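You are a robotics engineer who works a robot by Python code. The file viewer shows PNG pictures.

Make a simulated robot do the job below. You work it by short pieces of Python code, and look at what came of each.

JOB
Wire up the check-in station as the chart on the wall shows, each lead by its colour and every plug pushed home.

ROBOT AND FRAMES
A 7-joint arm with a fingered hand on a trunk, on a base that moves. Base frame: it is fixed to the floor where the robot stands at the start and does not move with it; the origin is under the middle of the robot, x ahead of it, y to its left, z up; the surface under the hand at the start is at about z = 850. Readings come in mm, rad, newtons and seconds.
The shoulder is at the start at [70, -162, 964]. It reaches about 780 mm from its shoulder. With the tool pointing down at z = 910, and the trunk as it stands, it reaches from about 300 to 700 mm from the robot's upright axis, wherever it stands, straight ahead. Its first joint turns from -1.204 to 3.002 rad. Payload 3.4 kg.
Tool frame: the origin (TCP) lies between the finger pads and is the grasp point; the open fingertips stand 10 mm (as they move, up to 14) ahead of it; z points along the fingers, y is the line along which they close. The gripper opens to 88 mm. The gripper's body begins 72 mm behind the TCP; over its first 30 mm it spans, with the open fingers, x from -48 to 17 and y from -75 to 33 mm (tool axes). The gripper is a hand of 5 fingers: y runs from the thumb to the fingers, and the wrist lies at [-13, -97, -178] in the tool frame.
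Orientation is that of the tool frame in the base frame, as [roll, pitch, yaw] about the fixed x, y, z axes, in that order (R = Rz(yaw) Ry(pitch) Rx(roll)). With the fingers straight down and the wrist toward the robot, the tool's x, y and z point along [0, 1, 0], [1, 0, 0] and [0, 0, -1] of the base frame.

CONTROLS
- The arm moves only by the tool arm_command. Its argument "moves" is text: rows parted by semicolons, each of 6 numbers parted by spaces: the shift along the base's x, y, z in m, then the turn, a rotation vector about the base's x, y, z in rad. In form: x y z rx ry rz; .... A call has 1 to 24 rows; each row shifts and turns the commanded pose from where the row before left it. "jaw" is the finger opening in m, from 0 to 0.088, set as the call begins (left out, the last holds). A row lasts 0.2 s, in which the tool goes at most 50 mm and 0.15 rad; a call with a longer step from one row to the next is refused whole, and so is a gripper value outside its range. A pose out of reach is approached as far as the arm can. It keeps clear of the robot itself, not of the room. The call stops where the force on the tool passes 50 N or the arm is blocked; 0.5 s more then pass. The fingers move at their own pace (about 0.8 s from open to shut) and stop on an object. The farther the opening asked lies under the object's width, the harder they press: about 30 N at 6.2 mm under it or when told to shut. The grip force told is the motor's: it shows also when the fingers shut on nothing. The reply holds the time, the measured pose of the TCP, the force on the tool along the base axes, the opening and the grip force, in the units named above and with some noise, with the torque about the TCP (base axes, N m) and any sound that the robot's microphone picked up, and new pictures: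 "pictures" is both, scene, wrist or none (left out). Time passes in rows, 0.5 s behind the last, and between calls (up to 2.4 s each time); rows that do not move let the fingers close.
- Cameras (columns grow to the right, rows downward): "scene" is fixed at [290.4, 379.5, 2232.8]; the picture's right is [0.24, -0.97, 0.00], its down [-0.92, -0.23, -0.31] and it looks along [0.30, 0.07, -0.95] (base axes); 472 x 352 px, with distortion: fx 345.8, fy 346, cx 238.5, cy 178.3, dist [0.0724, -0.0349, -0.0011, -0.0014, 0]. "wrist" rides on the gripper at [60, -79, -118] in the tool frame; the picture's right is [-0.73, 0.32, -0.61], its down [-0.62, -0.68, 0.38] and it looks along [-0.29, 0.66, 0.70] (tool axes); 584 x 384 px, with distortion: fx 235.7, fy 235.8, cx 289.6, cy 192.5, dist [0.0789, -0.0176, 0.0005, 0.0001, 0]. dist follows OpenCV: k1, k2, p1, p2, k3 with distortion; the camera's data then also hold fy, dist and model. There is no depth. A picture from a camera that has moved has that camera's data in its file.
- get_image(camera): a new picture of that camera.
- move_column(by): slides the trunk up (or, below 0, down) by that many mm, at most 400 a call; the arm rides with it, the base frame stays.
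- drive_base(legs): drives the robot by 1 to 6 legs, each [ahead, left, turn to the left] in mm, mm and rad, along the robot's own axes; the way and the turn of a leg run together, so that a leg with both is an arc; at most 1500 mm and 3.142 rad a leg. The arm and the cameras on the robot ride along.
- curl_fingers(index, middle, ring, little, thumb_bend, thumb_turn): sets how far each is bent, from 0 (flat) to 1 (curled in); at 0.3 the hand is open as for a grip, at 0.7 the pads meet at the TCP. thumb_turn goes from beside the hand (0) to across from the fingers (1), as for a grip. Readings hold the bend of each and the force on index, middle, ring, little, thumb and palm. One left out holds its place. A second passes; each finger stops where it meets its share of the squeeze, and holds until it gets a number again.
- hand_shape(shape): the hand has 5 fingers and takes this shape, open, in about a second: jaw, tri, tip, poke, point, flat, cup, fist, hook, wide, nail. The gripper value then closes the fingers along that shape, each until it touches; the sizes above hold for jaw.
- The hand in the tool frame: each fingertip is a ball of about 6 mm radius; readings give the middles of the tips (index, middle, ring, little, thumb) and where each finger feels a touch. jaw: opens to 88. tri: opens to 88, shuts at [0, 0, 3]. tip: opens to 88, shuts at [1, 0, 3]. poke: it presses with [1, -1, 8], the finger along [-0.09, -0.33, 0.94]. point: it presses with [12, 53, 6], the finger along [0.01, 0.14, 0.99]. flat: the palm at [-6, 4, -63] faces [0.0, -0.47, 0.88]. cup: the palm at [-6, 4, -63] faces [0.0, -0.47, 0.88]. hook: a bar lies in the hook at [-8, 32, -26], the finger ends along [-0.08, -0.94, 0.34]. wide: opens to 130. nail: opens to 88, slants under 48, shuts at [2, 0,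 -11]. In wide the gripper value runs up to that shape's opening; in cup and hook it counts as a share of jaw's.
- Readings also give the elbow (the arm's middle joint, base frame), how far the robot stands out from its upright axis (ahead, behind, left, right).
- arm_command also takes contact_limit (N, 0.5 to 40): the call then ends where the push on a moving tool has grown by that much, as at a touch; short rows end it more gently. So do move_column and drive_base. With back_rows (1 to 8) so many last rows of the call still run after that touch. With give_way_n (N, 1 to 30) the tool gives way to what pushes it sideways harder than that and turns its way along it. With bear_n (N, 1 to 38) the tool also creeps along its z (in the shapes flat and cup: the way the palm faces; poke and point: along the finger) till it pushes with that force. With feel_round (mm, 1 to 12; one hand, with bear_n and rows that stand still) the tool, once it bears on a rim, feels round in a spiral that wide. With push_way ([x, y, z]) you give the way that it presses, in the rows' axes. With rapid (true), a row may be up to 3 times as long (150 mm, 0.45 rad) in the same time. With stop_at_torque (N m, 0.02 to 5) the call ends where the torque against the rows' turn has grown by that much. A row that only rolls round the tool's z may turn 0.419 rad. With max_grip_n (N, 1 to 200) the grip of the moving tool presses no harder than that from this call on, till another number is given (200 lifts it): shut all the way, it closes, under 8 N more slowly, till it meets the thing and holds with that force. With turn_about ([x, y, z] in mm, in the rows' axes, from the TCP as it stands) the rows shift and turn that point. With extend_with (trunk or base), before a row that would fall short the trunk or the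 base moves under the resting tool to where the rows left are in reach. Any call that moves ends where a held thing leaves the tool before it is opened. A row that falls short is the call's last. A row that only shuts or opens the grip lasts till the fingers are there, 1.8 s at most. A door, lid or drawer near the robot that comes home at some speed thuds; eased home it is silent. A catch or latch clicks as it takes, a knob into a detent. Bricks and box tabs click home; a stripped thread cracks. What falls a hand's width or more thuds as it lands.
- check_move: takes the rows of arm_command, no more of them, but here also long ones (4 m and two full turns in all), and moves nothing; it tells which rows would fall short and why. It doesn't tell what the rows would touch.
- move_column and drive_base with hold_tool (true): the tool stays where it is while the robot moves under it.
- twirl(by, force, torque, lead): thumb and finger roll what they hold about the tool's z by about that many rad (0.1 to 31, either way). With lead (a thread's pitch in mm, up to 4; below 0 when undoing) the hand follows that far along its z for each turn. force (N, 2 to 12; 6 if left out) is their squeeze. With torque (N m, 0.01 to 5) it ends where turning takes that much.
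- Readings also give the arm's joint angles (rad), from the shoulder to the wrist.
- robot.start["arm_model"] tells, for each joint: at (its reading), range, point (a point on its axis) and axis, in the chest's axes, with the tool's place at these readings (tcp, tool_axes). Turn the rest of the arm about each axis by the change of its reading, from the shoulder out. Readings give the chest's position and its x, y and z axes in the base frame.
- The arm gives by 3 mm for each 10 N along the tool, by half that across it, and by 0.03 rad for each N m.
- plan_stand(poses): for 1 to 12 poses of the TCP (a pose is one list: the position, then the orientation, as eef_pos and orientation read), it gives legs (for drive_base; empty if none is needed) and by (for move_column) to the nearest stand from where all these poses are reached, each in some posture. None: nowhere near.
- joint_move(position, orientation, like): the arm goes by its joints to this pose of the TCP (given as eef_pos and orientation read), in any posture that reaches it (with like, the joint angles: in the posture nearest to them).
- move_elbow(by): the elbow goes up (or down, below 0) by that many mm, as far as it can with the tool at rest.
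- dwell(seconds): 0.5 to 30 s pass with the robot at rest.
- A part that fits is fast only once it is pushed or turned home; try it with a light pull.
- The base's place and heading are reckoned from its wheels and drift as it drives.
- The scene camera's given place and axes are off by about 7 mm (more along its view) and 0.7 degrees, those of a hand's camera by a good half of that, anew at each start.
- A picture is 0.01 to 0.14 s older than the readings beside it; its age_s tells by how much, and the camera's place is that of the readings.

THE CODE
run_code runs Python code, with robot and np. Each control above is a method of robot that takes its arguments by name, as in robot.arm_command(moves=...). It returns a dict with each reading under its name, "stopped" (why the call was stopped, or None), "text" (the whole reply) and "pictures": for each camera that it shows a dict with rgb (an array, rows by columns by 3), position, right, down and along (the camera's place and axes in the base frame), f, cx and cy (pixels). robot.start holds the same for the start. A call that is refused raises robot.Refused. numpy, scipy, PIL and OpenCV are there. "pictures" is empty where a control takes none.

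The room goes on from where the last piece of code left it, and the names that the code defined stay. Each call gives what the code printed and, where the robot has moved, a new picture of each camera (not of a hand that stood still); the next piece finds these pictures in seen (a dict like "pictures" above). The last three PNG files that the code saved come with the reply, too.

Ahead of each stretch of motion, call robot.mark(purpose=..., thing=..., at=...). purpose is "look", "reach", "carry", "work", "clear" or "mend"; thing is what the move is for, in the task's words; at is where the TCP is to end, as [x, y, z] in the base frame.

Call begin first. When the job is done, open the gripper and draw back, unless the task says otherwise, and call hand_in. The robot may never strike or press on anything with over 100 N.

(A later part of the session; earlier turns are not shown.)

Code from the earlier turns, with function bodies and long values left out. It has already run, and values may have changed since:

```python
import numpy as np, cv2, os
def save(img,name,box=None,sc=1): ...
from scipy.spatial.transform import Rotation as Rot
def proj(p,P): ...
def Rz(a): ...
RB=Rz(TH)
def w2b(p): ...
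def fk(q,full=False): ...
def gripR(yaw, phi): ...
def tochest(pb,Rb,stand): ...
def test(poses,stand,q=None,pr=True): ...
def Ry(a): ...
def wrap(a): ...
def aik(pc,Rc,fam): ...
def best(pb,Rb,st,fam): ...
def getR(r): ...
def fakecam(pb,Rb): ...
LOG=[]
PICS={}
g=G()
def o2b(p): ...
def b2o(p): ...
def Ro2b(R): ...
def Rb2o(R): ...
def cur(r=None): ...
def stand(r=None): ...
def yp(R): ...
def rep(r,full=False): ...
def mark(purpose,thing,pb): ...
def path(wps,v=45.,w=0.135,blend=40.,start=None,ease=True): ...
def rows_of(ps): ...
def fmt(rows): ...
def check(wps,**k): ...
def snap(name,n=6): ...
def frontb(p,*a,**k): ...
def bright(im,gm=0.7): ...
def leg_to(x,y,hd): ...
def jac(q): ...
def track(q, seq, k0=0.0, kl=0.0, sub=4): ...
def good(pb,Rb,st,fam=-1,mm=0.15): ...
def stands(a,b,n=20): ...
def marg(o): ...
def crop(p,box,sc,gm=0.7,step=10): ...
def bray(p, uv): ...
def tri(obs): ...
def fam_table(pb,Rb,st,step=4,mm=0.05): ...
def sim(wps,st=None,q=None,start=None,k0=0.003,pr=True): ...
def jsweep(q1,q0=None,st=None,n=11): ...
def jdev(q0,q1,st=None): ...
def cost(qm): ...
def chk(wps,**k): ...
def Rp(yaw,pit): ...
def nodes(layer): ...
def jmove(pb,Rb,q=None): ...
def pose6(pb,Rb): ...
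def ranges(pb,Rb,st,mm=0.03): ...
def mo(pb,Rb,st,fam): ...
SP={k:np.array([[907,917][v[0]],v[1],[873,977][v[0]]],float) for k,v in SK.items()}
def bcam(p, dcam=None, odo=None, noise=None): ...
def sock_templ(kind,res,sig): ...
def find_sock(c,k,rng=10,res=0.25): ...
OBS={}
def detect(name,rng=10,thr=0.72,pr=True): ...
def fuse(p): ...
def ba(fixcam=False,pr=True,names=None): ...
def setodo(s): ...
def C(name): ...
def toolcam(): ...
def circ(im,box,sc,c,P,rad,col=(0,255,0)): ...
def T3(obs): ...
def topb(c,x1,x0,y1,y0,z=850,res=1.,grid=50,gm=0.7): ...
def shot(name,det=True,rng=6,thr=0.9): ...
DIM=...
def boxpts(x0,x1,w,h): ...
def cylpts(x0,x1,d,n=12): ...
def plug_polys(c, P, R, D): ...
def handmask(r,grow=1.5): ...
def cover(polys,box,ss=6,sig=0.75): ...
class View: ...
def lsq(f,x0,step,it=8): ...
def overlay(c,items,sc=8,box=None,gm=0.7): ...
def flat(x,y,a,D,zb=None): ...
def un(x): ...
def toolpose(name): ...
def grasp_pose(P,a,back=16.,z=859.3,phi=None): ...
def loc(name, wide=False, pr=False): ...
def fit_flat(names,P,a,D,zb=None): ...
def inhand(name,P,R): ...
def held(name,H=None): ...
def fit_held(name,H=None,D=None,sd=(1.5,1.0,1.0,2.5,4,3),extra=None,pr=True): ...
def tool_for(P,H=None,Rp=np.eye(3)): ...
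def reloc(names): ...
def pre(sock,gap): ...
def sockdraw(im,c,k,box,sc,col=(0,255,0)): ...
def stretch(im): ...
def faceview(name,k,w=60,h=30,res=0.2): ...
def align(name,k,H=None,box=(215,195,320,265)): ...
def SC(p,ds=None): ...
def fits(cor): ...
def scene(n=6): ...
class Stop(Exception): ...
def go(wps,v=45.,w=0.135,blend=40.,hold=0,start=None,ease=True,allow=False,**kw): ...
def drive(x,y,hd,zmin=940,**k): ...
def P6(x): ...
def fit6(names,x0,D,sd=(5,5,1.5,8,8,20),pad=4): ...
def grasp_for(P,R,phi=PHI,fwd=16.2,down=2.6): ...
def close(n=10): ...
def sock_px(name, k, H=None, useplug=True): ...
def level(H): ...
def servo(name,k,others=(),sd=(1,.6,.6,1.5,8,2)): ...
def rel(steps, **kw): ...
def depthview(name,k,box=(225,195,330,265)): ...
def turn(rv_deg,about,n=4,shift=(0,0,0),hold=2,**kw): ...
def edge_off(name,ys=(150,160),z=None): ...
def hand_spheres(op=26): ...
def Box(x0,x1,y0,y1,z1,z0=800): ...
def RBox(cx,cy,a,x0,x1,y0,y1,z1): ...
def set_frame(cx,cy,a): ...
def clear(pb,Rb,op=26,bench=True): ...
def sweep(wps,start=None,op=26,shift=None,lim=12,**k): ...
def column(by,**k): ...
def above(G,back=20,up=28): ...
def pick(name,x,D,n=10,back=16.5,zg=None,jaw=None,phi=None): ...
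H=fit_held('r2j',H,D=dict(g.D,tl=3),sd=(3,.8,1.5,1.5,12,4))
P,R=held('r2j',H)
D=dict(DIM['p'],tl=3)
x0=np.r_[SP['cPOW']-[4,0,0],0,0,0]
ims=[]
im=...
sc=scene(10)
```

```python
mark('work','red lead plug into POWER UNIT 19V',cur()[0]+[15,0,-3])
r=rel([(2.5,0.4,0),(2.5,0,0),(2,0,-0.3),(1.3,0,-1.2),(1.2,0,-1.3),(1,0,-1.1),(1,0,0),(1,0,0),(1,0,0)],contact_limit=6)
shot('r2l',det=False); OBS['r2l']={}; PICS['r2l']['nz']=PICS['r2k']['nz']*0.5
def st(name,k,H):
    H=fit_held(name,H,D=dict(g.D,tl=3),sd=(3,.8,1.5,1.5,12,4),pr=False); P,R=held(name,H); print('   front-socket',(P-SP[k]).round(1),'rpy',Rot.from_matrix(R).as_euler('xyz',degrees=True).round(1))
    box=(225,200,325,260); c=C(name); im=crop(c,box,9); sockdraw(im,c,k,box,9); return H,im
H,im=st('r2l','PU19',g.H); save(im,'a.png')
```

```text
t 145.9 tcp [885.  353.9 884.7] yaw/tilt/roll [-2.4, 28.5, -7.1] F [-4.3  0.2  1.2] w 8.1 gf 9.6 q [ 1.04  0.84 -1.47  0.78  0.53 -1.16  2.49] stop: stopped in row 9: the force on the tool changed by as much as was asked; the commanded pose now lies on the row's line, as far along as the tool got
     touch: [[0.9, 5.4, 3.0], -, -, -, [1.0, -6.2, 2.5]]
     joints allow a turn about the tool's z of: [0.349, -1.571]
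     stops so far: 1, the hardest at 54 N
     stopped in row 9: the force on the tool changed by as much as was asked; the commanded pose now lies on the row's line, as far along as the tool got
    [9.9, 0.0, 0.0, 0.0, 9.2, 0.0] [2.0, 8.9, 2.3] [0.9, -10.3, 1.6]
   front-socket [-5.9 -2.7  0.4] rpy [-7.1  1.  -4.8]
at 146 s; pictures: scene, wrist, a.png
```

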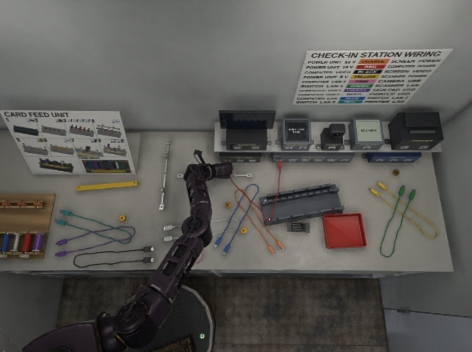

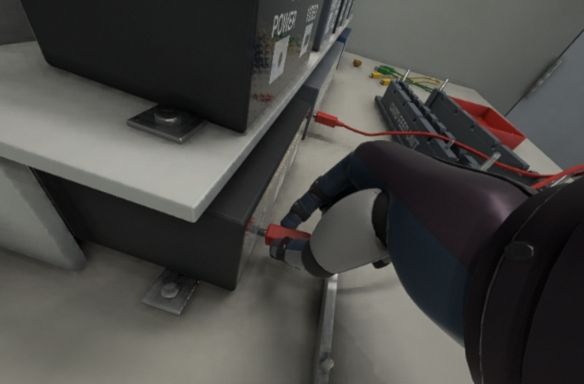

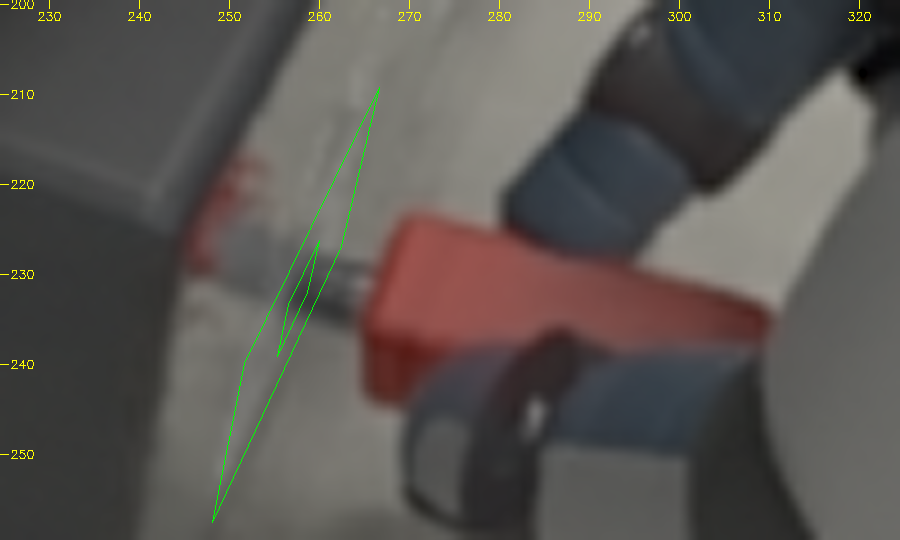

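```python
r=rel([(1,0.3,0)]*6+[(1,0.1,0)]*10,contact_limit=13,max_grip_n=22,jaw=0.0)
shot('r2m',det=False); OBS['r2m']={}; PICS['r2m']['nz']=PICS['r2k']['nz']*0.5
H,im=st('r2m','PU19',H); save(im,'a.png')
```

```text
t 149.1 tcp [889.8 354.5 885. ] yaw/tilt/roll [-2.9, 28.3, -7.5] F [-6.5 -1.8  2.4] w 7.1 gf 22.5 q [ 1.05  0.8  -1.46  0.7   0.53 -1.13  2.46] stop: stopped in row 13: the force on the tool changed by as much as was asked; the commanded pose now lies on the row's line, as far along as the tool got
     touch: [[0.0, 7.7, 3.0], -, -, -, [-4.0, -5.3, 2.7]]
     joints allow a turn about the tool's z of: [0.175, -1.571]
     stops so far: 1, the hardest at 54 N
     stopped in row 13: the force on the tool changed by as much as was asked; the commanded pose now lies on the row's line, as far along as the tool got
    [22.7, 0.1, 0.1, 0.0, 21.3, 0.1] [0.5, 9.5, 3.0] [-3.6, -7.5, 1.4]
   front-socket [-5.6 -2.8  0.5] rpy [-7.6  4.5 -6.1]
at 149 s; pictures: scene, wrist, a.png
```

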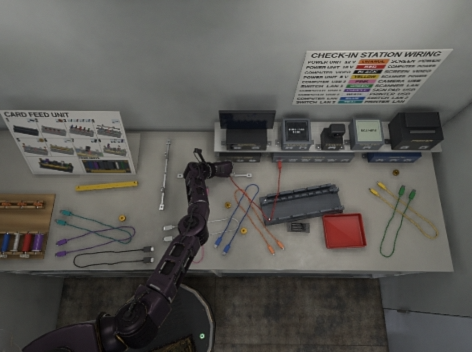

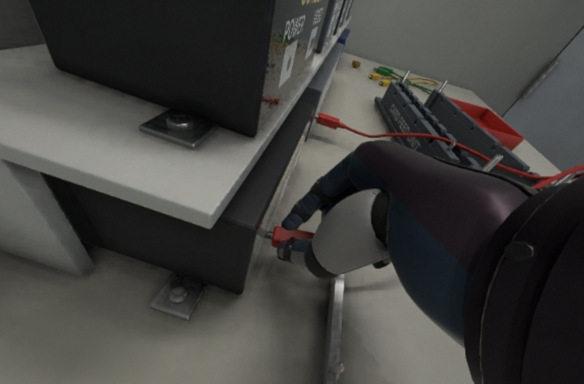

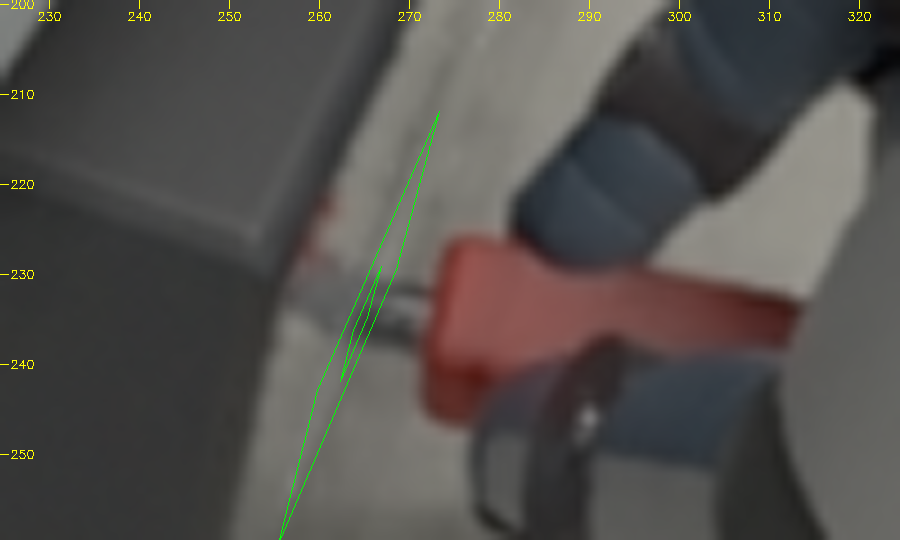

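```python
def pinch(r=None):
    r=r or g.r; p,R=cur(r); t=np.array(r['fingertips']); return p+R@((t[0]+t[4])/2), R@(t[4]-t[0])
for l in LOG[-12:]:
    if 'fingertips' in l:
        c_,d_=pinch(l); print(l['time_s'],c_.round(1),d_.round(1),(Ro2b(np.eye(3))@np.array(l['ft_force'])).round(1))
r=turn([0,0,-6],pinch()[0],n=3,shift=(-0.5,2.3,-0.8),hold=3,max_grip_n=15,jaw=0.0); print(pinch())
shot('r2n',det=False); OBS['r2n']={}; PICS['r2n']['nz']=PICS['r2k']['nz']*0.5
def axisview(name,k,gap=None,D=None,box=(235,200,325,260),sc=11):
    D=D or g.D; c=C(name); im=crop(c,box,sc); sockdraw(im,c,k,box,sc)
    if gap is not None:
        for kk,q in plug_polys(c,SP[k]-[gap,0,0],np.eye(3),D):
            if kk=='b': cv2.polylines(im,[np.round(((q-[box[0],box[1]])+.5)*sc).astype(np.int32)],True,(0,255,255),1)
    return im
save(axisview('r2n','PU19',5.5),'a.png')
```

```text
119.5 [874.1 354.3 878.2] [-1.3 20.4 -0.4] [-0.4  1.1  0.9]
123.4 [873.9 355.1 882.5] [-0.6 20.5 -2.8] [-0.3 -0.1 -1.2]
127.2 [883.3 356.3 883.3] [-0.5 20.5 -2.8] [-3.1  0.   0.7]
129.5 [884.7 354.2 883.3] [-1.8 18.4 -4. ] [-10.2   0.7   1.9]
130.4 [885.9 354.8 883.2] [ 0.4 19.2 -3.7] [-5.8  0.5  1.7]
132.0 [886.7 356.5 881.3] [ 2.  19.2 -0. ] [-6.1  0.7  3.2]
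135.9 [891.1 354.2 881.8] [-0.3 17.7 -1.5] [-9.9 -0.1  1. ]
138.0 [880.9 355.7 882.2] [ 3.  18.7  0.3] [-1.   0.1 -1.1]
139.4 [877.9 356.9 883.9] [-0.9 18.  -3.3] [-0.5  0.6 -0.4]
140.8 [877.  357.  885.1] [ 0.6 20.  -3.7] [ 0.2 -1.3  0.1]
145.9 [887.3 354.3 883.6] [-0.5 19.1 -2.3] [-4.3  0.2  1.2]
149.1 [889.5 353.2 882.5] [-3.5 17.  -2.8] [-6.5 -1.8  2.4]
t 150.3 tcp [890.6 358.1 883.7] yaw/tilt/roll [-8.7, 28.5, -7.4] F [-6.1 -3.5  4. ] w 7.1 gf 15.7 q [ 1.06  0.7  -1.44  0.54  0.55 -1.16  2.46] stop: None
     mean force: [-5.09, -4.21, 3.05]
     touch: [[1.0, 8.2, 3.8], -, -, -, [-3.0, -2.8, 0.9]]
     joints allow a turn about the tool's z of: [0.0, -1.745]
     stops so far: 1, the hardest at 54 N
    [16.4, 0.1, 0.0, 0.0, 13.3, 0.0] [1.4, 10.9, 3.8] [-2.6, -7.0, 1.0] M [-0.029 -0.034 -0.06 ]
(array([890.91285212, 355.8189624 , 881.57681722]), array([-2.11096354, 18.34860978, -1.76701789]))
at 150 s; pictures: scene, wrist, a.png
```

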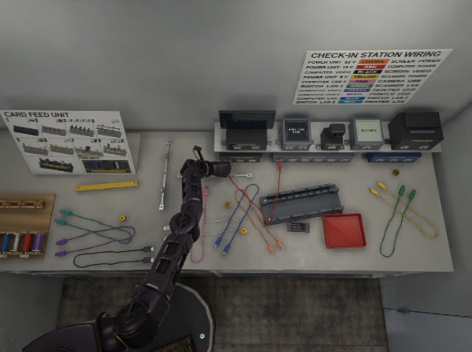

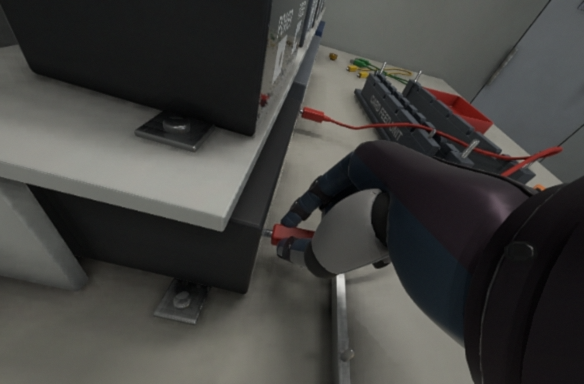

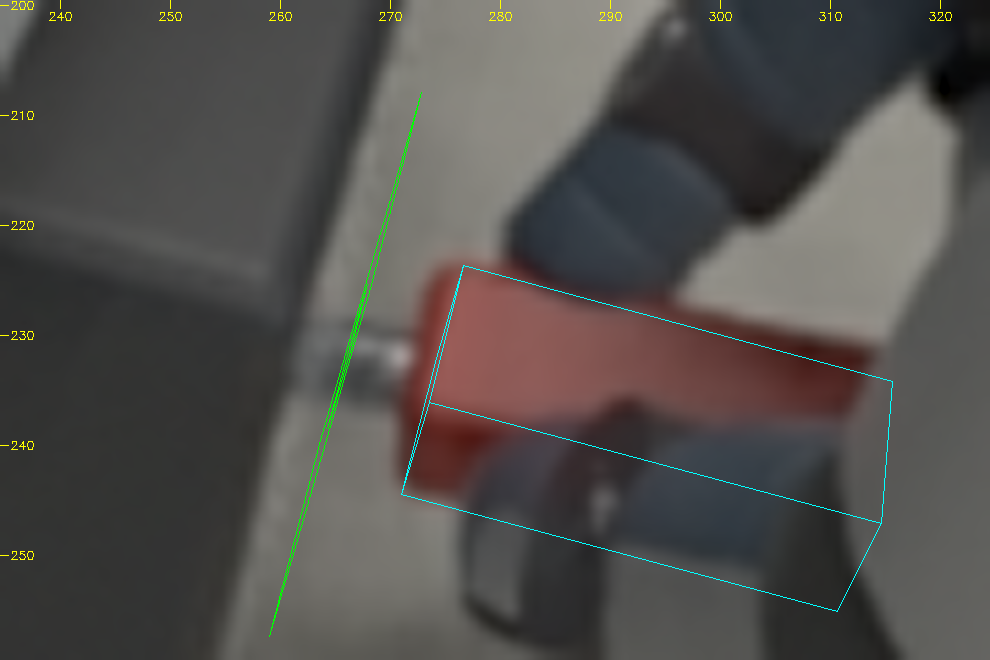

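```python
def push(dx,dyaw,dy=0,dz=0,n=6,hold=2,**kw):
    r=turn([0,0,dyaw],pinch()[0],n=n,shift=(dx,dy,dz),hold=hold,**kw); c_,d_=pinch(); print('   pinch',c_.round(1),'line %.1f'%np.degrees(np.arctan2(-d_[0],d_[1]))); return r
r=push(8,-10,dy=0.3,dz=0.0,n=7,max_grip_n=19,jaw=0.0)
shot('r2o',det=False); OBS['r2o']={}; PICS['r2o']['nz']=PICS['r2k']['nz']*0.5
save(axisview('r2o','PU19',4),'a.png')
```

```text
t 152.4 tcp [890.9 356.9 884. ] yaw/tilt/roll [-13.0, 28.6, -7.5] F [-3.9 -3.2  0.6] w 6.9 gf 18.8 q [ 1.08  0.54 -1.27  0.21  0.44 -1.09  2.38] stop: None
     mean force: [-3.56, -3.97, 1.81]
     touch: [[0.4, 8.7, 2.4], -, -, -, [-2.9, -4.0, 2.2]]
     joints allow a turn about the tool's z of: [0.0, -1.92]
     stops so far: 1, the hardest at 54 N
    [19.8, 0.0, 0.0, 0.0, 16.6, 0.1] [-0.3, 11.3, 2.9] [-2.6, -7.0, 1.0] M [ 0.002 -0.032 -0.03 ]
   pinch [890.  354.6 881.9] line -3.9
at 152 s; pictures: scene, wrist, a.png
```

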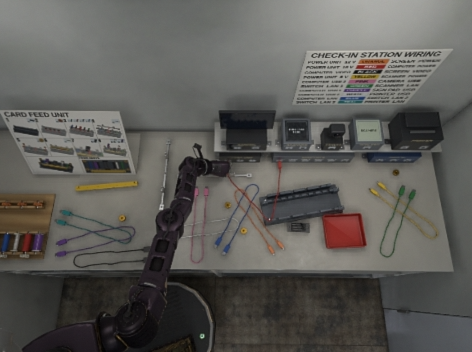

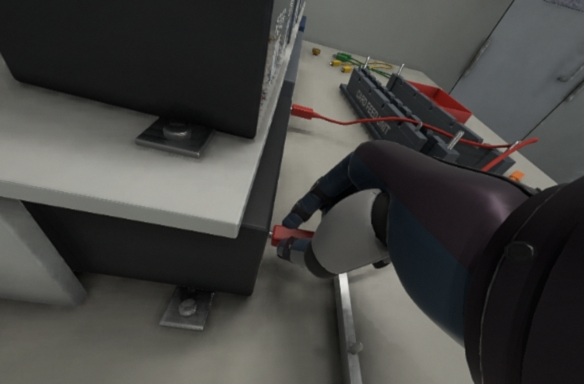

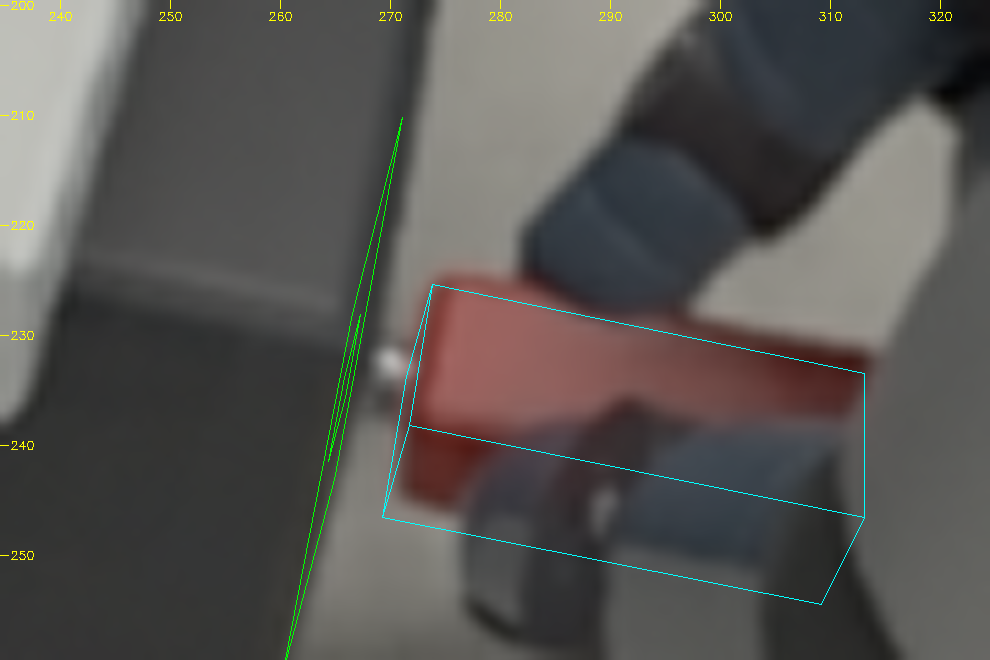

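```python
print(g.r['text'][-400:])
p_,R_=cur()
for dz in (40,60,80):
    s_=list(stand()); s_[3]-=dz
    sim([(p_,R_),(p_+[14,0,0],Rz(np.radians(-8))@R_)],st=tuple(s_),start=(p_+[0,0,-dz],R_))
```

```text
, 0.44, -1.094, 2.379]
elbow: [436.0, 654.0, 1123.8]
joints allow a turn about the tool's z of: [0.0, -1.92]
trunk travel left (down, up): [-736.0, 204.0]
robot x, y, heading: [4.8, 722.0, 0.591]
stands out: [622.0, 261.0, 261.0, 585.0]
chest position: [4.8, 718.8, 1250.3]
chest axes: [[0.8297, 0.5582, 0.0001], [-0.5582, 0.8297, 0.0021], [0.0011, -0.0018, 1.0]]
stops so far: 1, the hardest at 54 N
   [891. 357. 884.] err 499.1 marg 0.00 [ 1.34 -0.04 -1.14  0.03  0.58 -0.49  1.87] elbow [ 574.  711. 1152.] low 1086.0
   [905. 357. 884.] err 924.2 marg 0.00 [ 1.84 -0.38  0.59  0.03  2.33 -0.15 -1.51] elbow [ 529.  758. 1311.] low 1215.0
   [891. 357. 884.] err 784.6 marg 0.00 [ 1.52 -0.35 -0.82  0.03  0.94 -0.19  1.18] elbow [ 527.  786. 1196.] low 1066.0
   [905. 357. 884.] err 915.9 marg 0.00 [ 2.02 -0.21  1.11  0.03  2.75 -0.37 -2.42] elbow [ 546.  700. 1335.] low 1236.0
   [891. 357. 884.] err 851.8 marg 0.00 [ 1.64 -0.4  -0.39  0.03  1.44 -0.11  0.28] elbow [ 520.  789. 1216.] low 1046.0
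   [905. 357. 884.] err 905.2 marg 0.00 [ 2.16  0.19  1.33  0.03  2.86 -0.83 -2.87] elbow [ 561.  573. 1342.] low 1247.0
at 152 s; pictures: none, as the robot has not moved
```

```python
column(-55,hold_tool=True); print(stand(),pinch(),g.r['finger forces'])
shot('r2p',det=False); OBS['r2p']={}; PICS['r2p']['nz']=PICS['r2k']['nz']*0.5
save(axisview('r2p','PU19',4),'a.png')
p_,R_=cur(); print(chk([(p_+[16,0,0],Rz(np.radians(-8))@R_)]))
```

```text
t 154.2 tcp [891.1 357.5 882.7] yaw/tilt/roll [-13.1, 28.6, -7.5] F [-5.5 -2.2  1.6] w 6.9 gf 19.1 q [ 1.12  0.46 -1.27  0.03  0.45 -1.02  2.32] stop: None
     touch: [[-0.1, 7.0, 2.8], -, -, -, [-2.1, -3.1, 2.2]]
     out of reach, approached as far as the arm can: row 1
     stops so far: 1, the hardest at 54 N
Traceback (most recent call last):
  File "code110", line 2, in <module>
    column(-55,hold_tool=True); print(stand(),pinch(),g.r['finger forces'])
    ~~~~~~^^^^^^^^^^^^^^^^^^^^
  File "code81", line 5, in column
    if r['stopped'] or 'out of reach' in r['text']: raise Stop('column ended early')
                                                    ^^^^^^^^^^^^^^^^^^^^^^^^^^^^^^^^
Stop: column ended early
at 154 s; pictures: scene, wrist
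```

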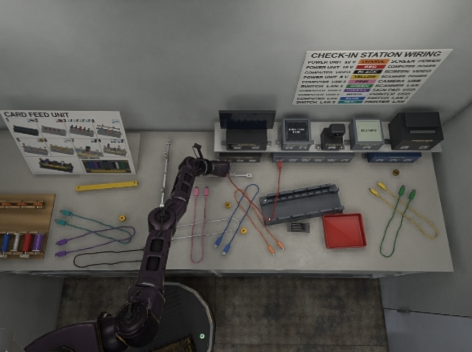

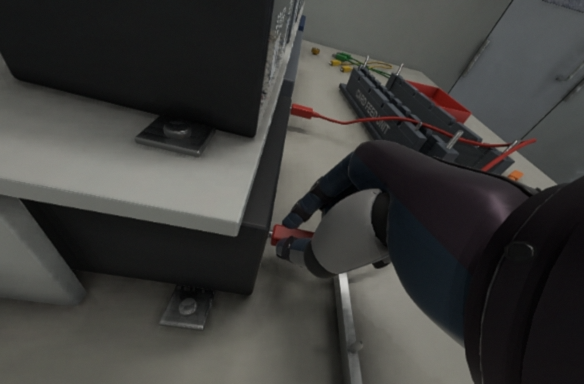

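```python
print(g.r['text']); print(stand())
p_,R_=cur()
for dx,dyaw in [(-2,0),(-3,3),(-3,6),(0,6),(-5,8)]:
    print(dx,dyaw,chk([(p_+[dx,0,0],Rz(np.radians(dyaw))@R_)],v=1.5,w=0.02))
```

```text
time_s: 154.2
eef_pos: [774.4, 562.3, 882.7]
orientation: [2.992, -0.498, 0.088]
ft_force: [-4.8, -3.5, 1.6]
moment: [-0.02, -0.02, -0.04]
grip_width: 6.9
gripper_force: 19.1
shape: tip
bend: [0.65, 1.0, 1.0, 1.0, 0.68, 1.0]
finger forces: [19.8, 0.0, 0.1, 0.1, 17.0, 0.0]
fingertips: [[-0.6, 9.4, 3.1], [-7.6, -1.5, -48.6], [-20.7, -3.7, -55.0], [-31.4, -5.0, -58.9], [-2.6, -7.0, 1.0]]
touch: [[-0.1, 7.0, 2.8], -, -, -, [-2.1, -3.1, 2.2]]
joint angles: [1.121, 0.463, -1.269, 0.028, 0.45, -1.016, 2.316]
elbow: [434.4, 679.3, 1123.1]
out of reach, approached as far as the arm can: row 1
trunk travel left (down, up): [-728.0, 212.0]
robot x, y, heading: [4.8, 722.0, 0.591]
stands out: [622.0, 261.0, 261.0, 585.0]
chest position: [4.0, 719.1, 1243.1]
chest axes: [[0.8297, 0.5581, 0.0004], [-0.5581, 0.8297, 0.0019], [0.0008, -0.0018, 1.0]]
stops so far: 1, the hardest at 54 N
(np.float64(183.27309925045344), np.float64(699.2275144501498), np.float64(19.8140620492627), 1243.1)
-2 0 every row is in reach
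-3 3 every row is in reach
-3 6 every row is in reach
0 6 every row is in reach
-5 8 every row is in reach
at 154 s; pictures: scene, wrist
```

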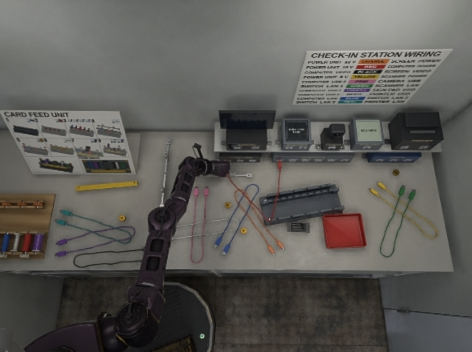

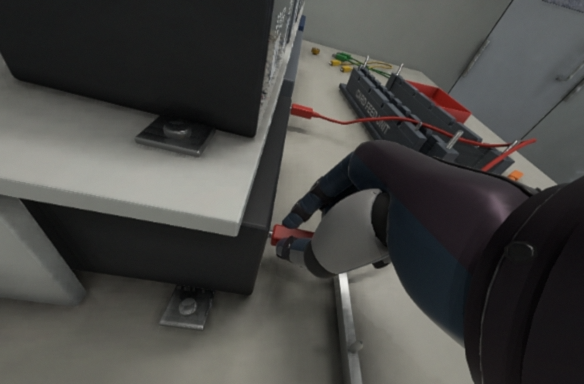

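```python
r=push(-2.5,6,dy=-0.8,n=3,max_grip_n=14,jaw=0.0)
if r['joint angles'][3]>0.3:
    column(-70,hold_tool=True); print(stand(),pinch(),g.r['finger forces'])
shot('r2p',det=False); OBS['r2p']={}; PICS['r2p']['nz']=PICS['r2k']['nz']*0.5
save(axisview('r2p','PU19',4),'a.png')
p_,R_=cur(); print(chk([(p_+[20,0,0],Rz(np.radians(-14))@R_)],v=3,w=.03))
```

```text
t 155.4 tcp [891.7 356.8 882.8] yaw/tilt/roll [-11.7, 28.3, -7.8] F [-7.9 -1.8  3.9] w 8.2 gf 14.1 q [ 1.11  0.48 -1.27  0.06  0.45 -1.01  2.3 ] stop: None
     mean force: [-8.56, -3.54, 3.72]
     touch: [[0.8, 6.8, 3.5], -, -, -, [-1.5, -3.7, 1.0]]
     joints allow a turn about the tool's z of: [0.0, 0.0]
     stops so far: 1, the hardest at 54 N
    [15.5, 0.0, 0.0, 0.1, 13.2, 0.0] [1.3, 10.6, 3.3] [-3.1, -7.6, 1.6] M [-0.027  0.017 -0.05 ]
   pinch [891.6 355.  880.4] line 2.9
would fall short: row 2, 5 (row 2: the arm is stretched; short by 4.0 mm and 0.035 rad; no clear posture reaches the last pose from here; it does with the base 71.0 mm ah
at 155 s; pictures: scene, wrist, a.png
```

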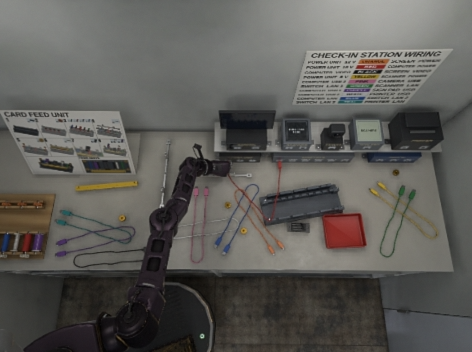

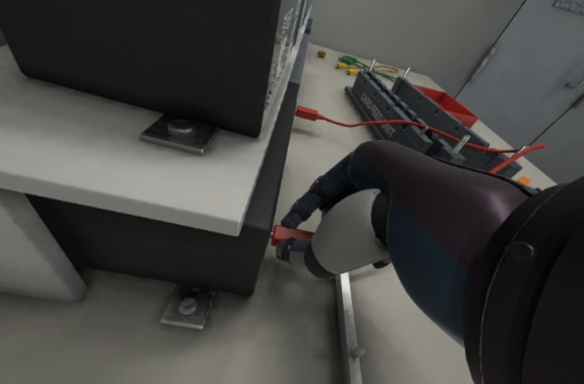

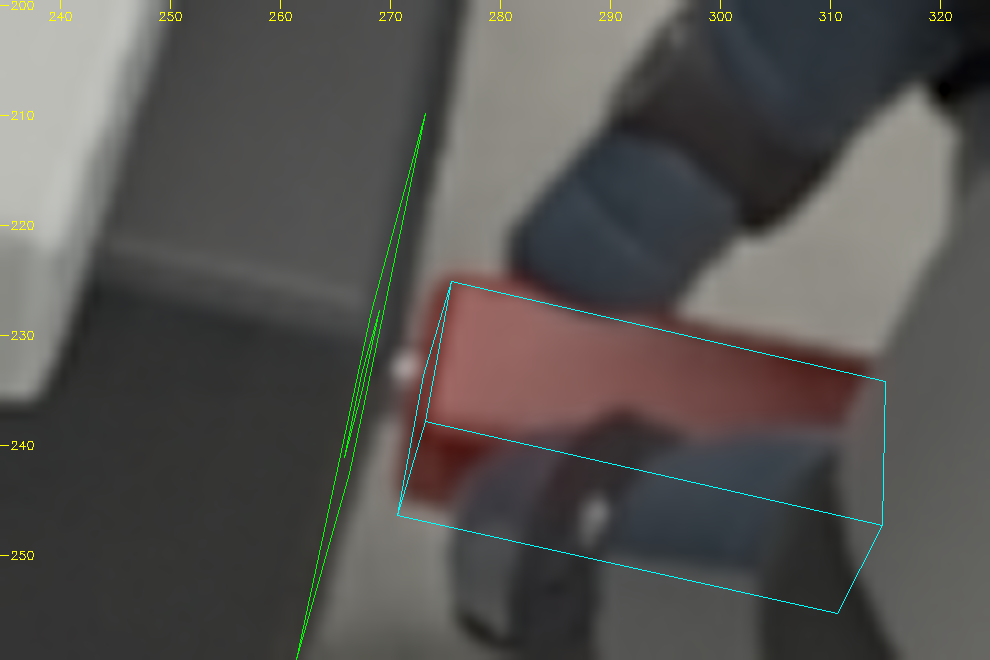

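```python
try:
    column(-70,hold_tool=True)
finally:
    print(stand(),pinch(),g.r['finger forces'])
    shot('r2q',det=False); OBS['r2q']={}; PICS['r2q']['nz']=PICS['r2k']['nz']*0.5
    save(axisview('r2q','PU19',4),'a.png')
    p_,R_=cur(); print(chk([(p_+[16,0,0],Rz(np.radians(-6))@R_)],v=3,w=.03))
```

```text
t 156.2 tcp [895.5 356.4 882.7] yaw/tilt/roll [-11.6, 28.3, -7.8] F [-8.8 -1.4  3. ] w 8.6 gf 14.2 q [ 1.13  0.47 -1.25  0.02  0.43 -1.    2.28] stop: None
     touch: [[1.4, 6.1, 2.8], -, -, -, [-2.0, -4.4, 2.3]]
     out of reach, approached as far as the arm can: row 1
     heard: snap
     stops so far: 1, the hardest at 54 N
(np.float64(183.27309925045344), np.float64(699.2275144501498), np.float64(19.8140620492627), 1235.6) (array([895.46139414, 354.52868184, 880.34664932]), array([-0.97665401, 18.52036361, -3.08743886])) [15.4, 0.0, 0.0, 0.1, 13.4, 0.0]
would fall short: row 2, 4, 5 (row 2: the arm is stretched; short by 4.0 mm and 0.017 rad; the last pose is in reach with the trunk moved by -100.0 mm; with extend_with t
Traceback (most recent call last):
  File "code113", line 3, in <module>
    column(-70,hold_tool=True)
    ~~~~~~^^^^^^^^^^^^^^^^^^^^
  File "code81", line 5, in column
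    if r['stopped'] or 'out of reach' in r['text']: raise Stop('column ended early')
                                                    ^^^^^^^^^^^^^^^^^^^^^^^^^^^^^^^^
Stop: column ended early
at 156 s; pictures: scene, wrist, a.png
```

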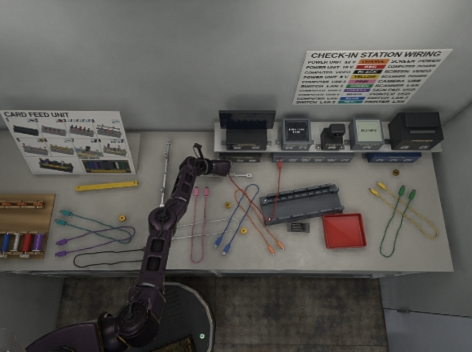

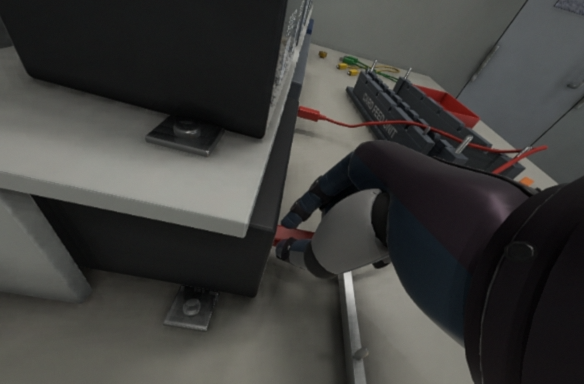

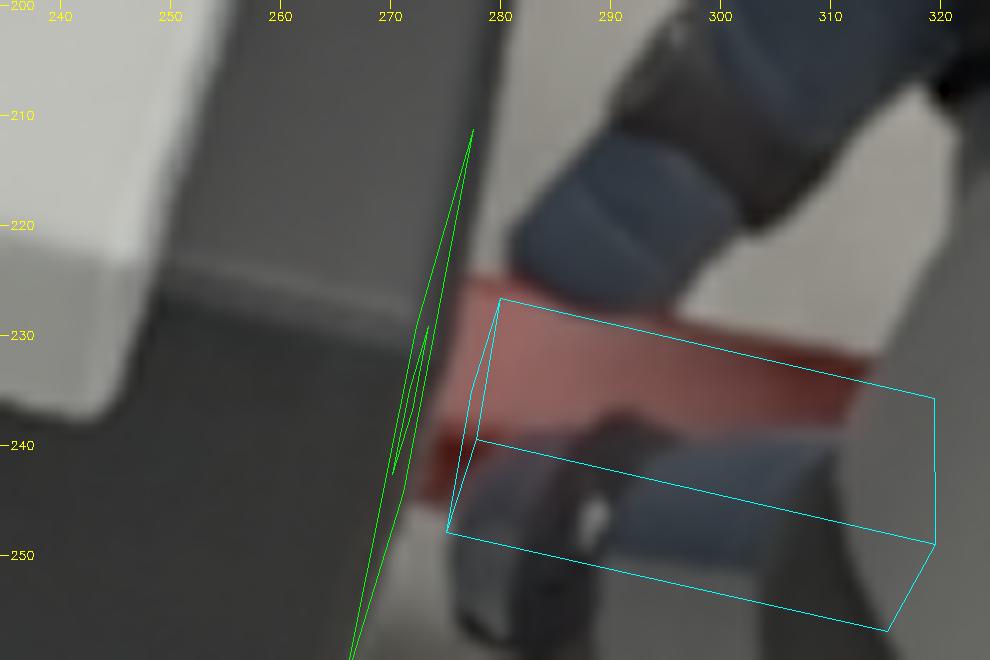

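```python
mark('work','red lead plug: light pull',cur()[0]+[-3,0,0])
r=rel([(-2,0,0.2)]*5,contact_limit=12)
print(pinch())
shot('r2r',det=False); OBS['r2r']={}; PICS['r2r']['nz']=PICS['r2k']['nz']*0.5
save(axisview('r2r','PU19',0),'a.png')
```

```text
t 156.7 tcp [895.2 356.4 882.2] yaw/tilt/roll [-11.6, 28.3, -7.8] F [-7.3 -1.5  3.1] w 8.7 gf 14.3 q [ 1.13  0.46 -1.25  0.02  0.43 -1.    2.28] stop: None
     touch: [[1.3, 7.5, 2.3], -, -, -, [-2.5, -3.5, 1.5]]
     out of reach, approached as far as the arm can: row 2 (row 2: joint 4 at its end (1 is at the shoulder); short by 3.0 mm and 0.0 rad)
     joints allow a turn about the tool's z of: [0.0, 0.0]
     stops so far: 1, the hardest at 54 N
    [15.5, 0.0, 0.0, 0.0, 13.3, 0.1] [1.3, 10.6, 3.3] [-3.1, -7.6, 1.6]
(array([895.24310235, 354.48021852, 879.84664932]), array([-0.97665401, 18.52036361, -3.08743886]))
at 157 s; pictures: scene, wrist, a.png
```

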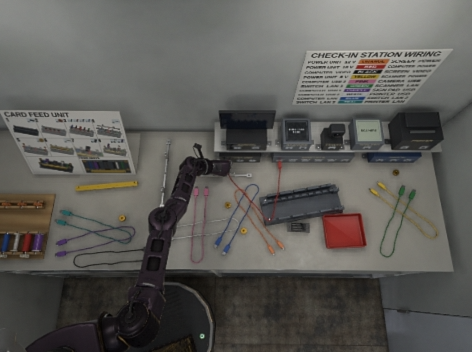

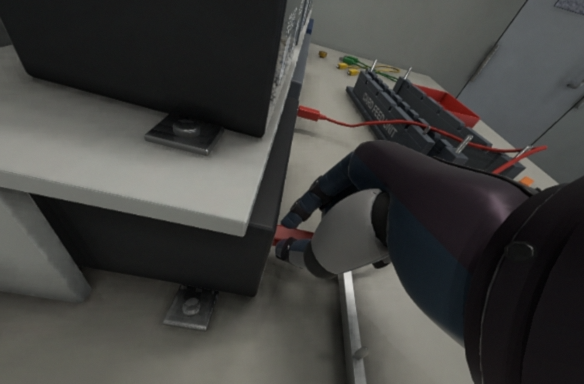

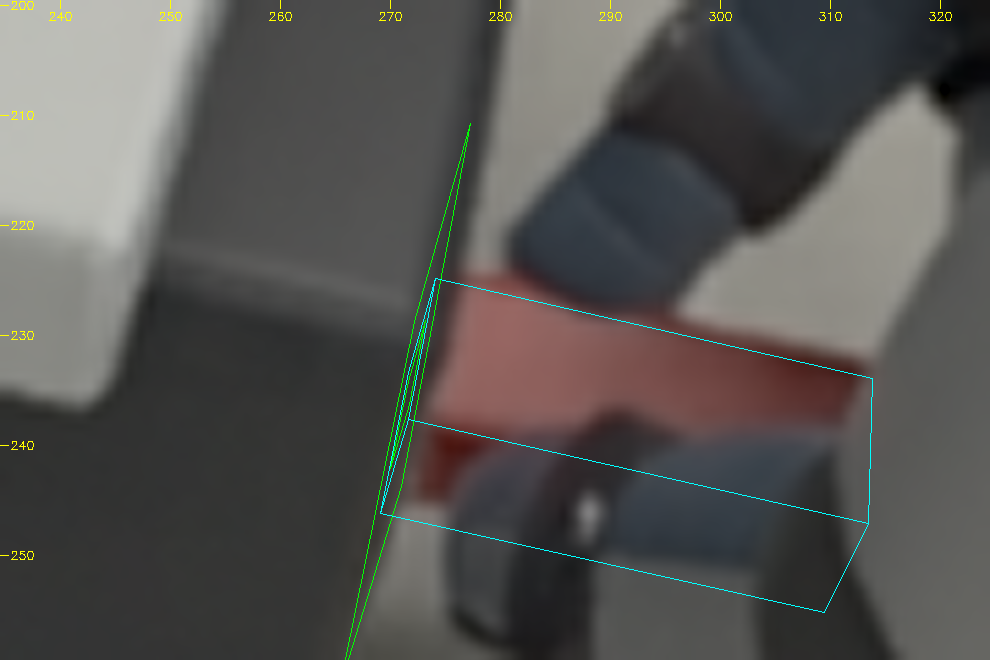

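```python
q=np.array(g.r['joint angles'])
for q4 in (0.02,0.05,0.1,0.15,0.2,0.25,0.3,0.4,0.6):
    qq=q.copy(); qq[3]=q4; o=fk(qq,True)[2]; print(q4,np.linalg.norm(o[5]-o[1]).round(1),np.linalg.norm(o[6]-o[1]).round(1))
p_,R_=cur()
def ck(rows): 
    M=RB@Rz(-g.dth); return robot.check_move(moves=fmt([np.r_[M@np.array(s[:3],float)/1000,M@np.radians(s[3:] if len(s)>3 else [0,0,0])] for s in rows]))['text'].split('\n')[0][:200]
for rows in ([(-5,0,0)],[(-10,0,0)],[(-20,0,0)],[(-10,0,20)],[(0,0,20)],[(0,0,10)],[(-5,0,10),(-10,0,25),(-10,0,30)],[(3,0,0),(-5,0,0),(-5,0,0),(-5,0,0)],[(0,0,0,0,0,5)],[(0,0,0,0,0,8),(-5,0,0)]):
    print(rows,ck(rows))
```

```text
0.02 570.6 602.7
0.05 571.3 604.0
0.1 572.2 605.9
0.15 572.7 607.5
0.2 572.9 608.7
0.25 572.7 609.5
0.3 572.2 609.9
0.4 570.1 609.6
0.6 561.6 604.4
[(-5, 0, 0)] would fall short: row 1 (row 1: joint 4 at its end (1 is at the shoulder); short by 4.0 mm and 0.0 rad; another posture of the arm reaches the last pose; with extend_with the robot looks for a place f
[(-10, 0, 0)] would fall short: row 1 (row 1: joint 4 at its end (1 is at the shoulder); short by 10.0 mm and 0.0 rad; another posture of the arm reaches the last pose; with extend_with the robot looks for a place 
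[(-20, 0, 0)] would fall short: row 1 (row 1: joint 4 at its end (1 is at the shoulder); short by 20.0 mm and 0.0 rad; another posture of the arm reaches the last pose; with extend_with the robot looks for a place 
[(-10, 0, 20)] would fall short: row 1 (row 1: joint 4 at its end (1 is at the shoulder); short by 22.0 mm and 0.0 rad; another posture of the arm reaches the last pose; with extend_with the robot looks for a place 
[(0, 0, 20)] would fall short: row 1 (row 1: joint 4 at its end (1 is at the shoulder); short by 17.0 mm and 0.0 rad; another posture of the arm reaches the last pose; with extend_with the robot looks for a place 
[(0, 0, 10)] would fall short: row 1 (row 1: joint 4 at its end (1 is at the shoulder); short by 7.0 mm and 0.0 rad; another posture of the arm reaches the last pose; with extend_with the robot looks for a place f
[(-5, 0, 10), (-10, 0, 25), (-10, 0, 30)] would fall short: row 1, 2, 3 (row 1: joint 4 at its end (1 is at the shoulder); short by 11.0 mm and 0.0 rad; another posture of the arm reaches the last pose; with extend_with the robot looks for a 
[(3, 0, 0), (-5, 0, 0), (-5, 0, 0), (-5, 0, 0)] every row is in reach
[(0, 0, 0, 0, 0, 5)] would fall short: row 1 (row 1: joint 4 at its end (1 is at the shoulder); short by 2.0 mm and 0.07 rad; another posture of the arm reaches the last pose; with extend_with the robot looks for a place 
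[(0, 0, 0, 0, 0, 8), (-5, 0, 0)] would fall short: row 1, 2 (row 1: joint 4 at its end (1 is at the shoulder); short by 1.0 mm and 0.14 rad; another posture of the arm reaches the last pose; with extend_with the robot looks for a pla
at 157 s; pictures: scene, wrist
```

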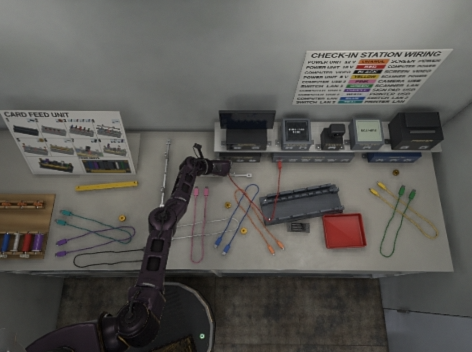

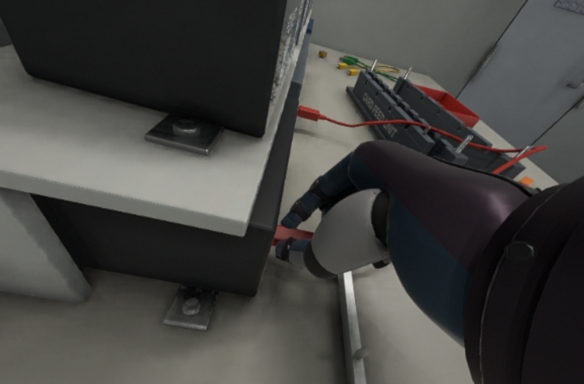

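```python
rows=[(3,0,0),(-5,0,0.5),(-4,0,0.5),(-3,-0.5,0),(0,0,0),(0,0,0)]
t=ck(rows); print(t); assert t.startswith('every')
r=rel(rows); print(pinch())
shot('r2r',det=False); OBS['r2r']={}; PICS['r2r']['nz']=PICS['r2k']['nz']*0.5
save(axisview('r2r','PU19',0),'a.png')
```

```text
every row is in reach
t 158.2 tcp [890.7 358.5 879.7] yaw/tilt/roll [-11.1, 28.4, -7.6] F [ 7.  -2.9 -0.9] w 8.4 gf 13.5 q [ 1.03  0.72 -1.24  0.59  0.41 -1.26  2.44] stop: None
     mean force: [6.95, -1.55, -0.98]
     touch: [[2.4, 7.3, 3.2], -, -, -, [1.9, -5.5, 1.9]]
     joints allow a turn about the tool's z of: [0.175, -2.094]
     stops so far: 1, the hardest at 54 N
    [13.6, 0.1, 0.0, 0.1, 12.0, 0.0] [2.2, 9.9, 3.0] [1.0, -9.4, 1.5]
(array([893.08618696, 357.63876842, 878.53360285]), array([ 1.95877164, 19.20926716, -1.82955433]))
at 158 s; pictures: scene, wrist, a.png
```

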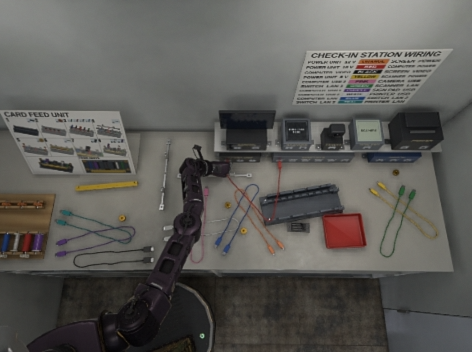

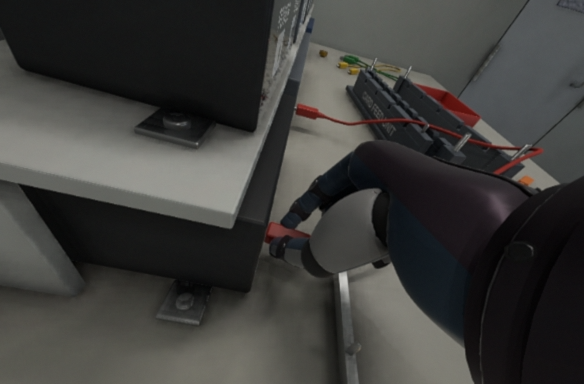

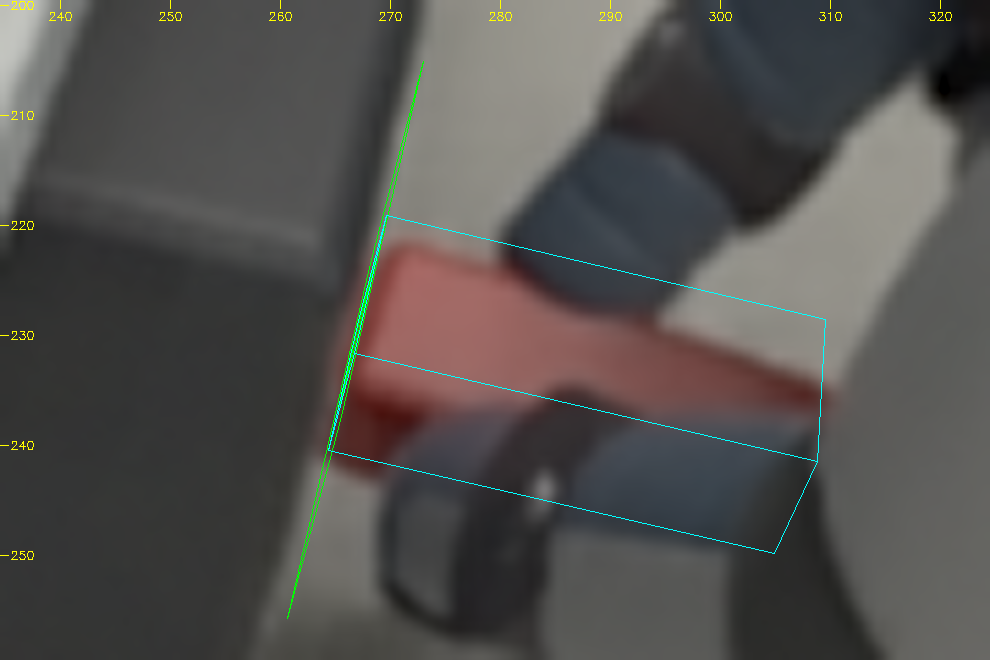

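```python
p_,R_=cur()
mark('clear','red lead plug',[835,352,985])
r=rel([(3.5,-1,1.5),(0,0,0),(0,0,0)],jaw=0.026)
p_,R_=cur()
wps=[(p_+[-5,0,35],R_),([835,352,985],gripR(10,35))]
print(chk(wps)); sweep(wps,lim=6)
go(wps,v=35,blend=15)
shot('r2s',rng=6); print(stand())
sc=scene(10); save(topb(sc,1060,440,700,-520,res=0.8),'b.png')
```

```text
t 159.3 tcp [890.  354.6 883.1] yaw/tilt/roll [-11.4, 28.3, -7.6] F [ 0.1 -0.5 -0.2] w 25.7 gf 0.1 q [ 1.04  0.7  -1.24  0.55  0.41 -1.25  2.42] stop: None
     mean force: [0.26, -0.17, 0.12]
     joints allow a turn about the tool's z of: [0.0, -2.094]
     stops so far: 1, the hardest at 54 N
    [0.0, 0.0, 0.0, 0.1, 0.0, 0.1] [0.3, 19.4, 3.8] [-0.3, -20.8, 3.1]
every row is in reach
   clearance: {'PU': (4, 16, [890.0, 355.0, 883.0]), 'fork': (3, 12, [890.0, 355.0, 883.0])}
t 161.1 tcp [835.4 353.9 985.3] yaw/tilt/roll [10.1, 35.1, -0.3] F [ 0.1 -0.4  0.2] w 26.1 gf 0.1 q [ 0.93  1.36 -1.19  1.59  0.53 -1.22  2.46] stop: None
     joints allow a turn about the tool's z of: [1.745, -1.396]
     stops so far: 1, the hardest at 54 N
r2s  PU19(-1.2,0.2|0.79) PU12(-1.2,0.2|0.92) PU5(-1.2,0.5|0.92) cPOW(-1.2,0.2|0.43) cVID(-1.0,0.5|0.67) sPOW(-0.5,0.0|0.98) sVID(-1.0,0.0|0.98) scPOW(-1.0,0.2|0.95) scLAN(-1.0,0.5|0.89) cam(0.2,0.8|0.80)
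(np.float64(183.27309925045344), np.float64(699.2275144501498), np.float64(19.8140620492627), 1237.3)
at 161 s; pictures: scene, wrist, b.png
```

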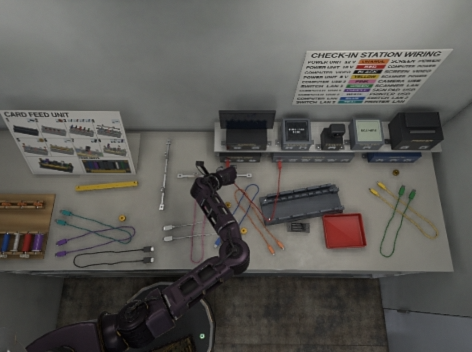

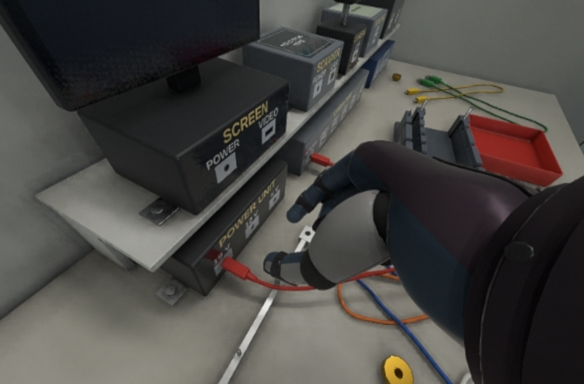

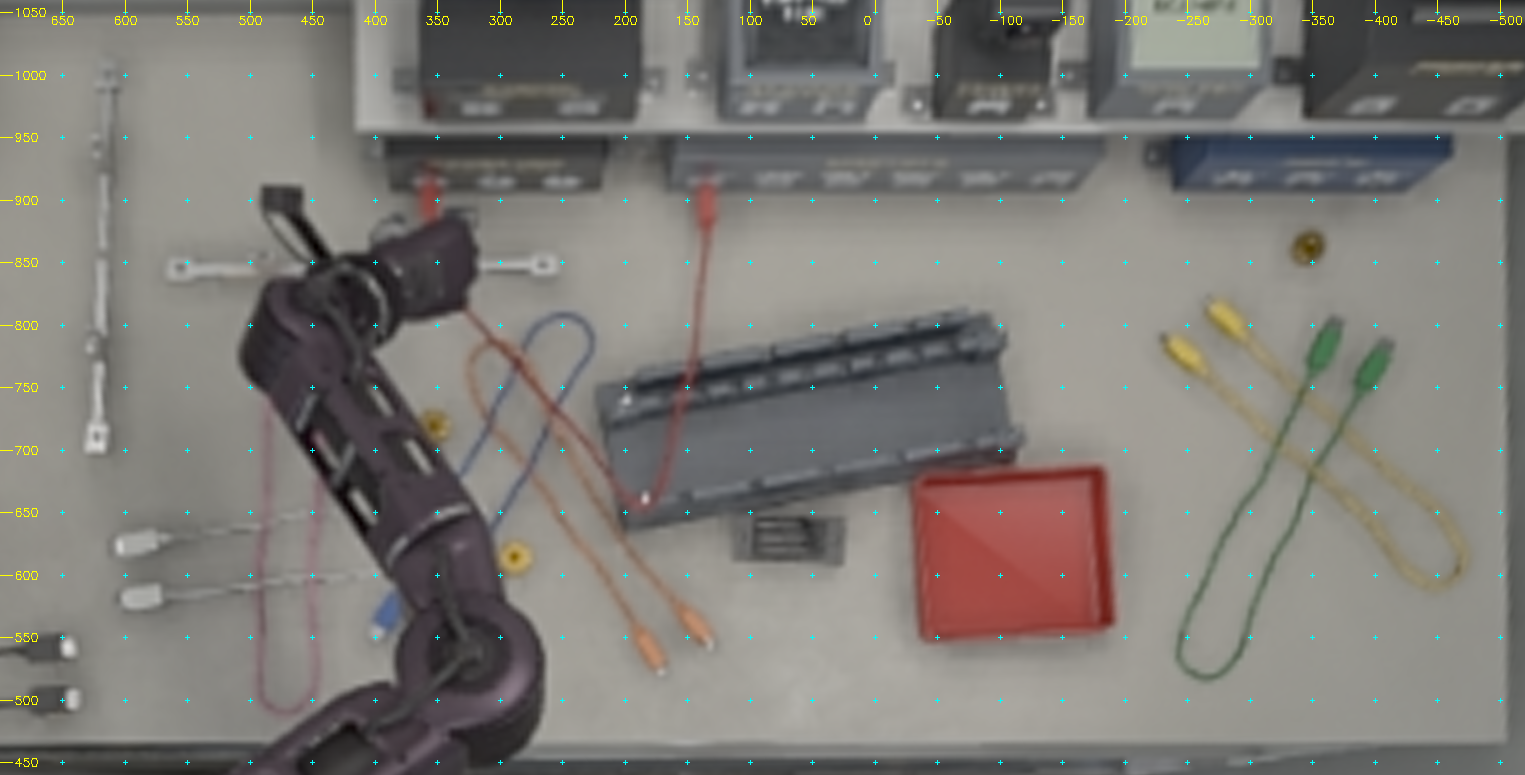

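```python
import time; t=time.time(); sim([([800,300,1000],gripR(100,35))]); print(time.time()-t)
import os; print(os.cpu_count())
```

```text
   [ 800  300 1000] err 17.1 marg 0.01 [ 1.05  1.22 -1.06  0.37  2.36 -1.31 -0.68] elbow [ 510.  346. 1186.] low 1184.0
0.11817717552185059
2
at 161 s; pictures: none, as the robot has not moved
```

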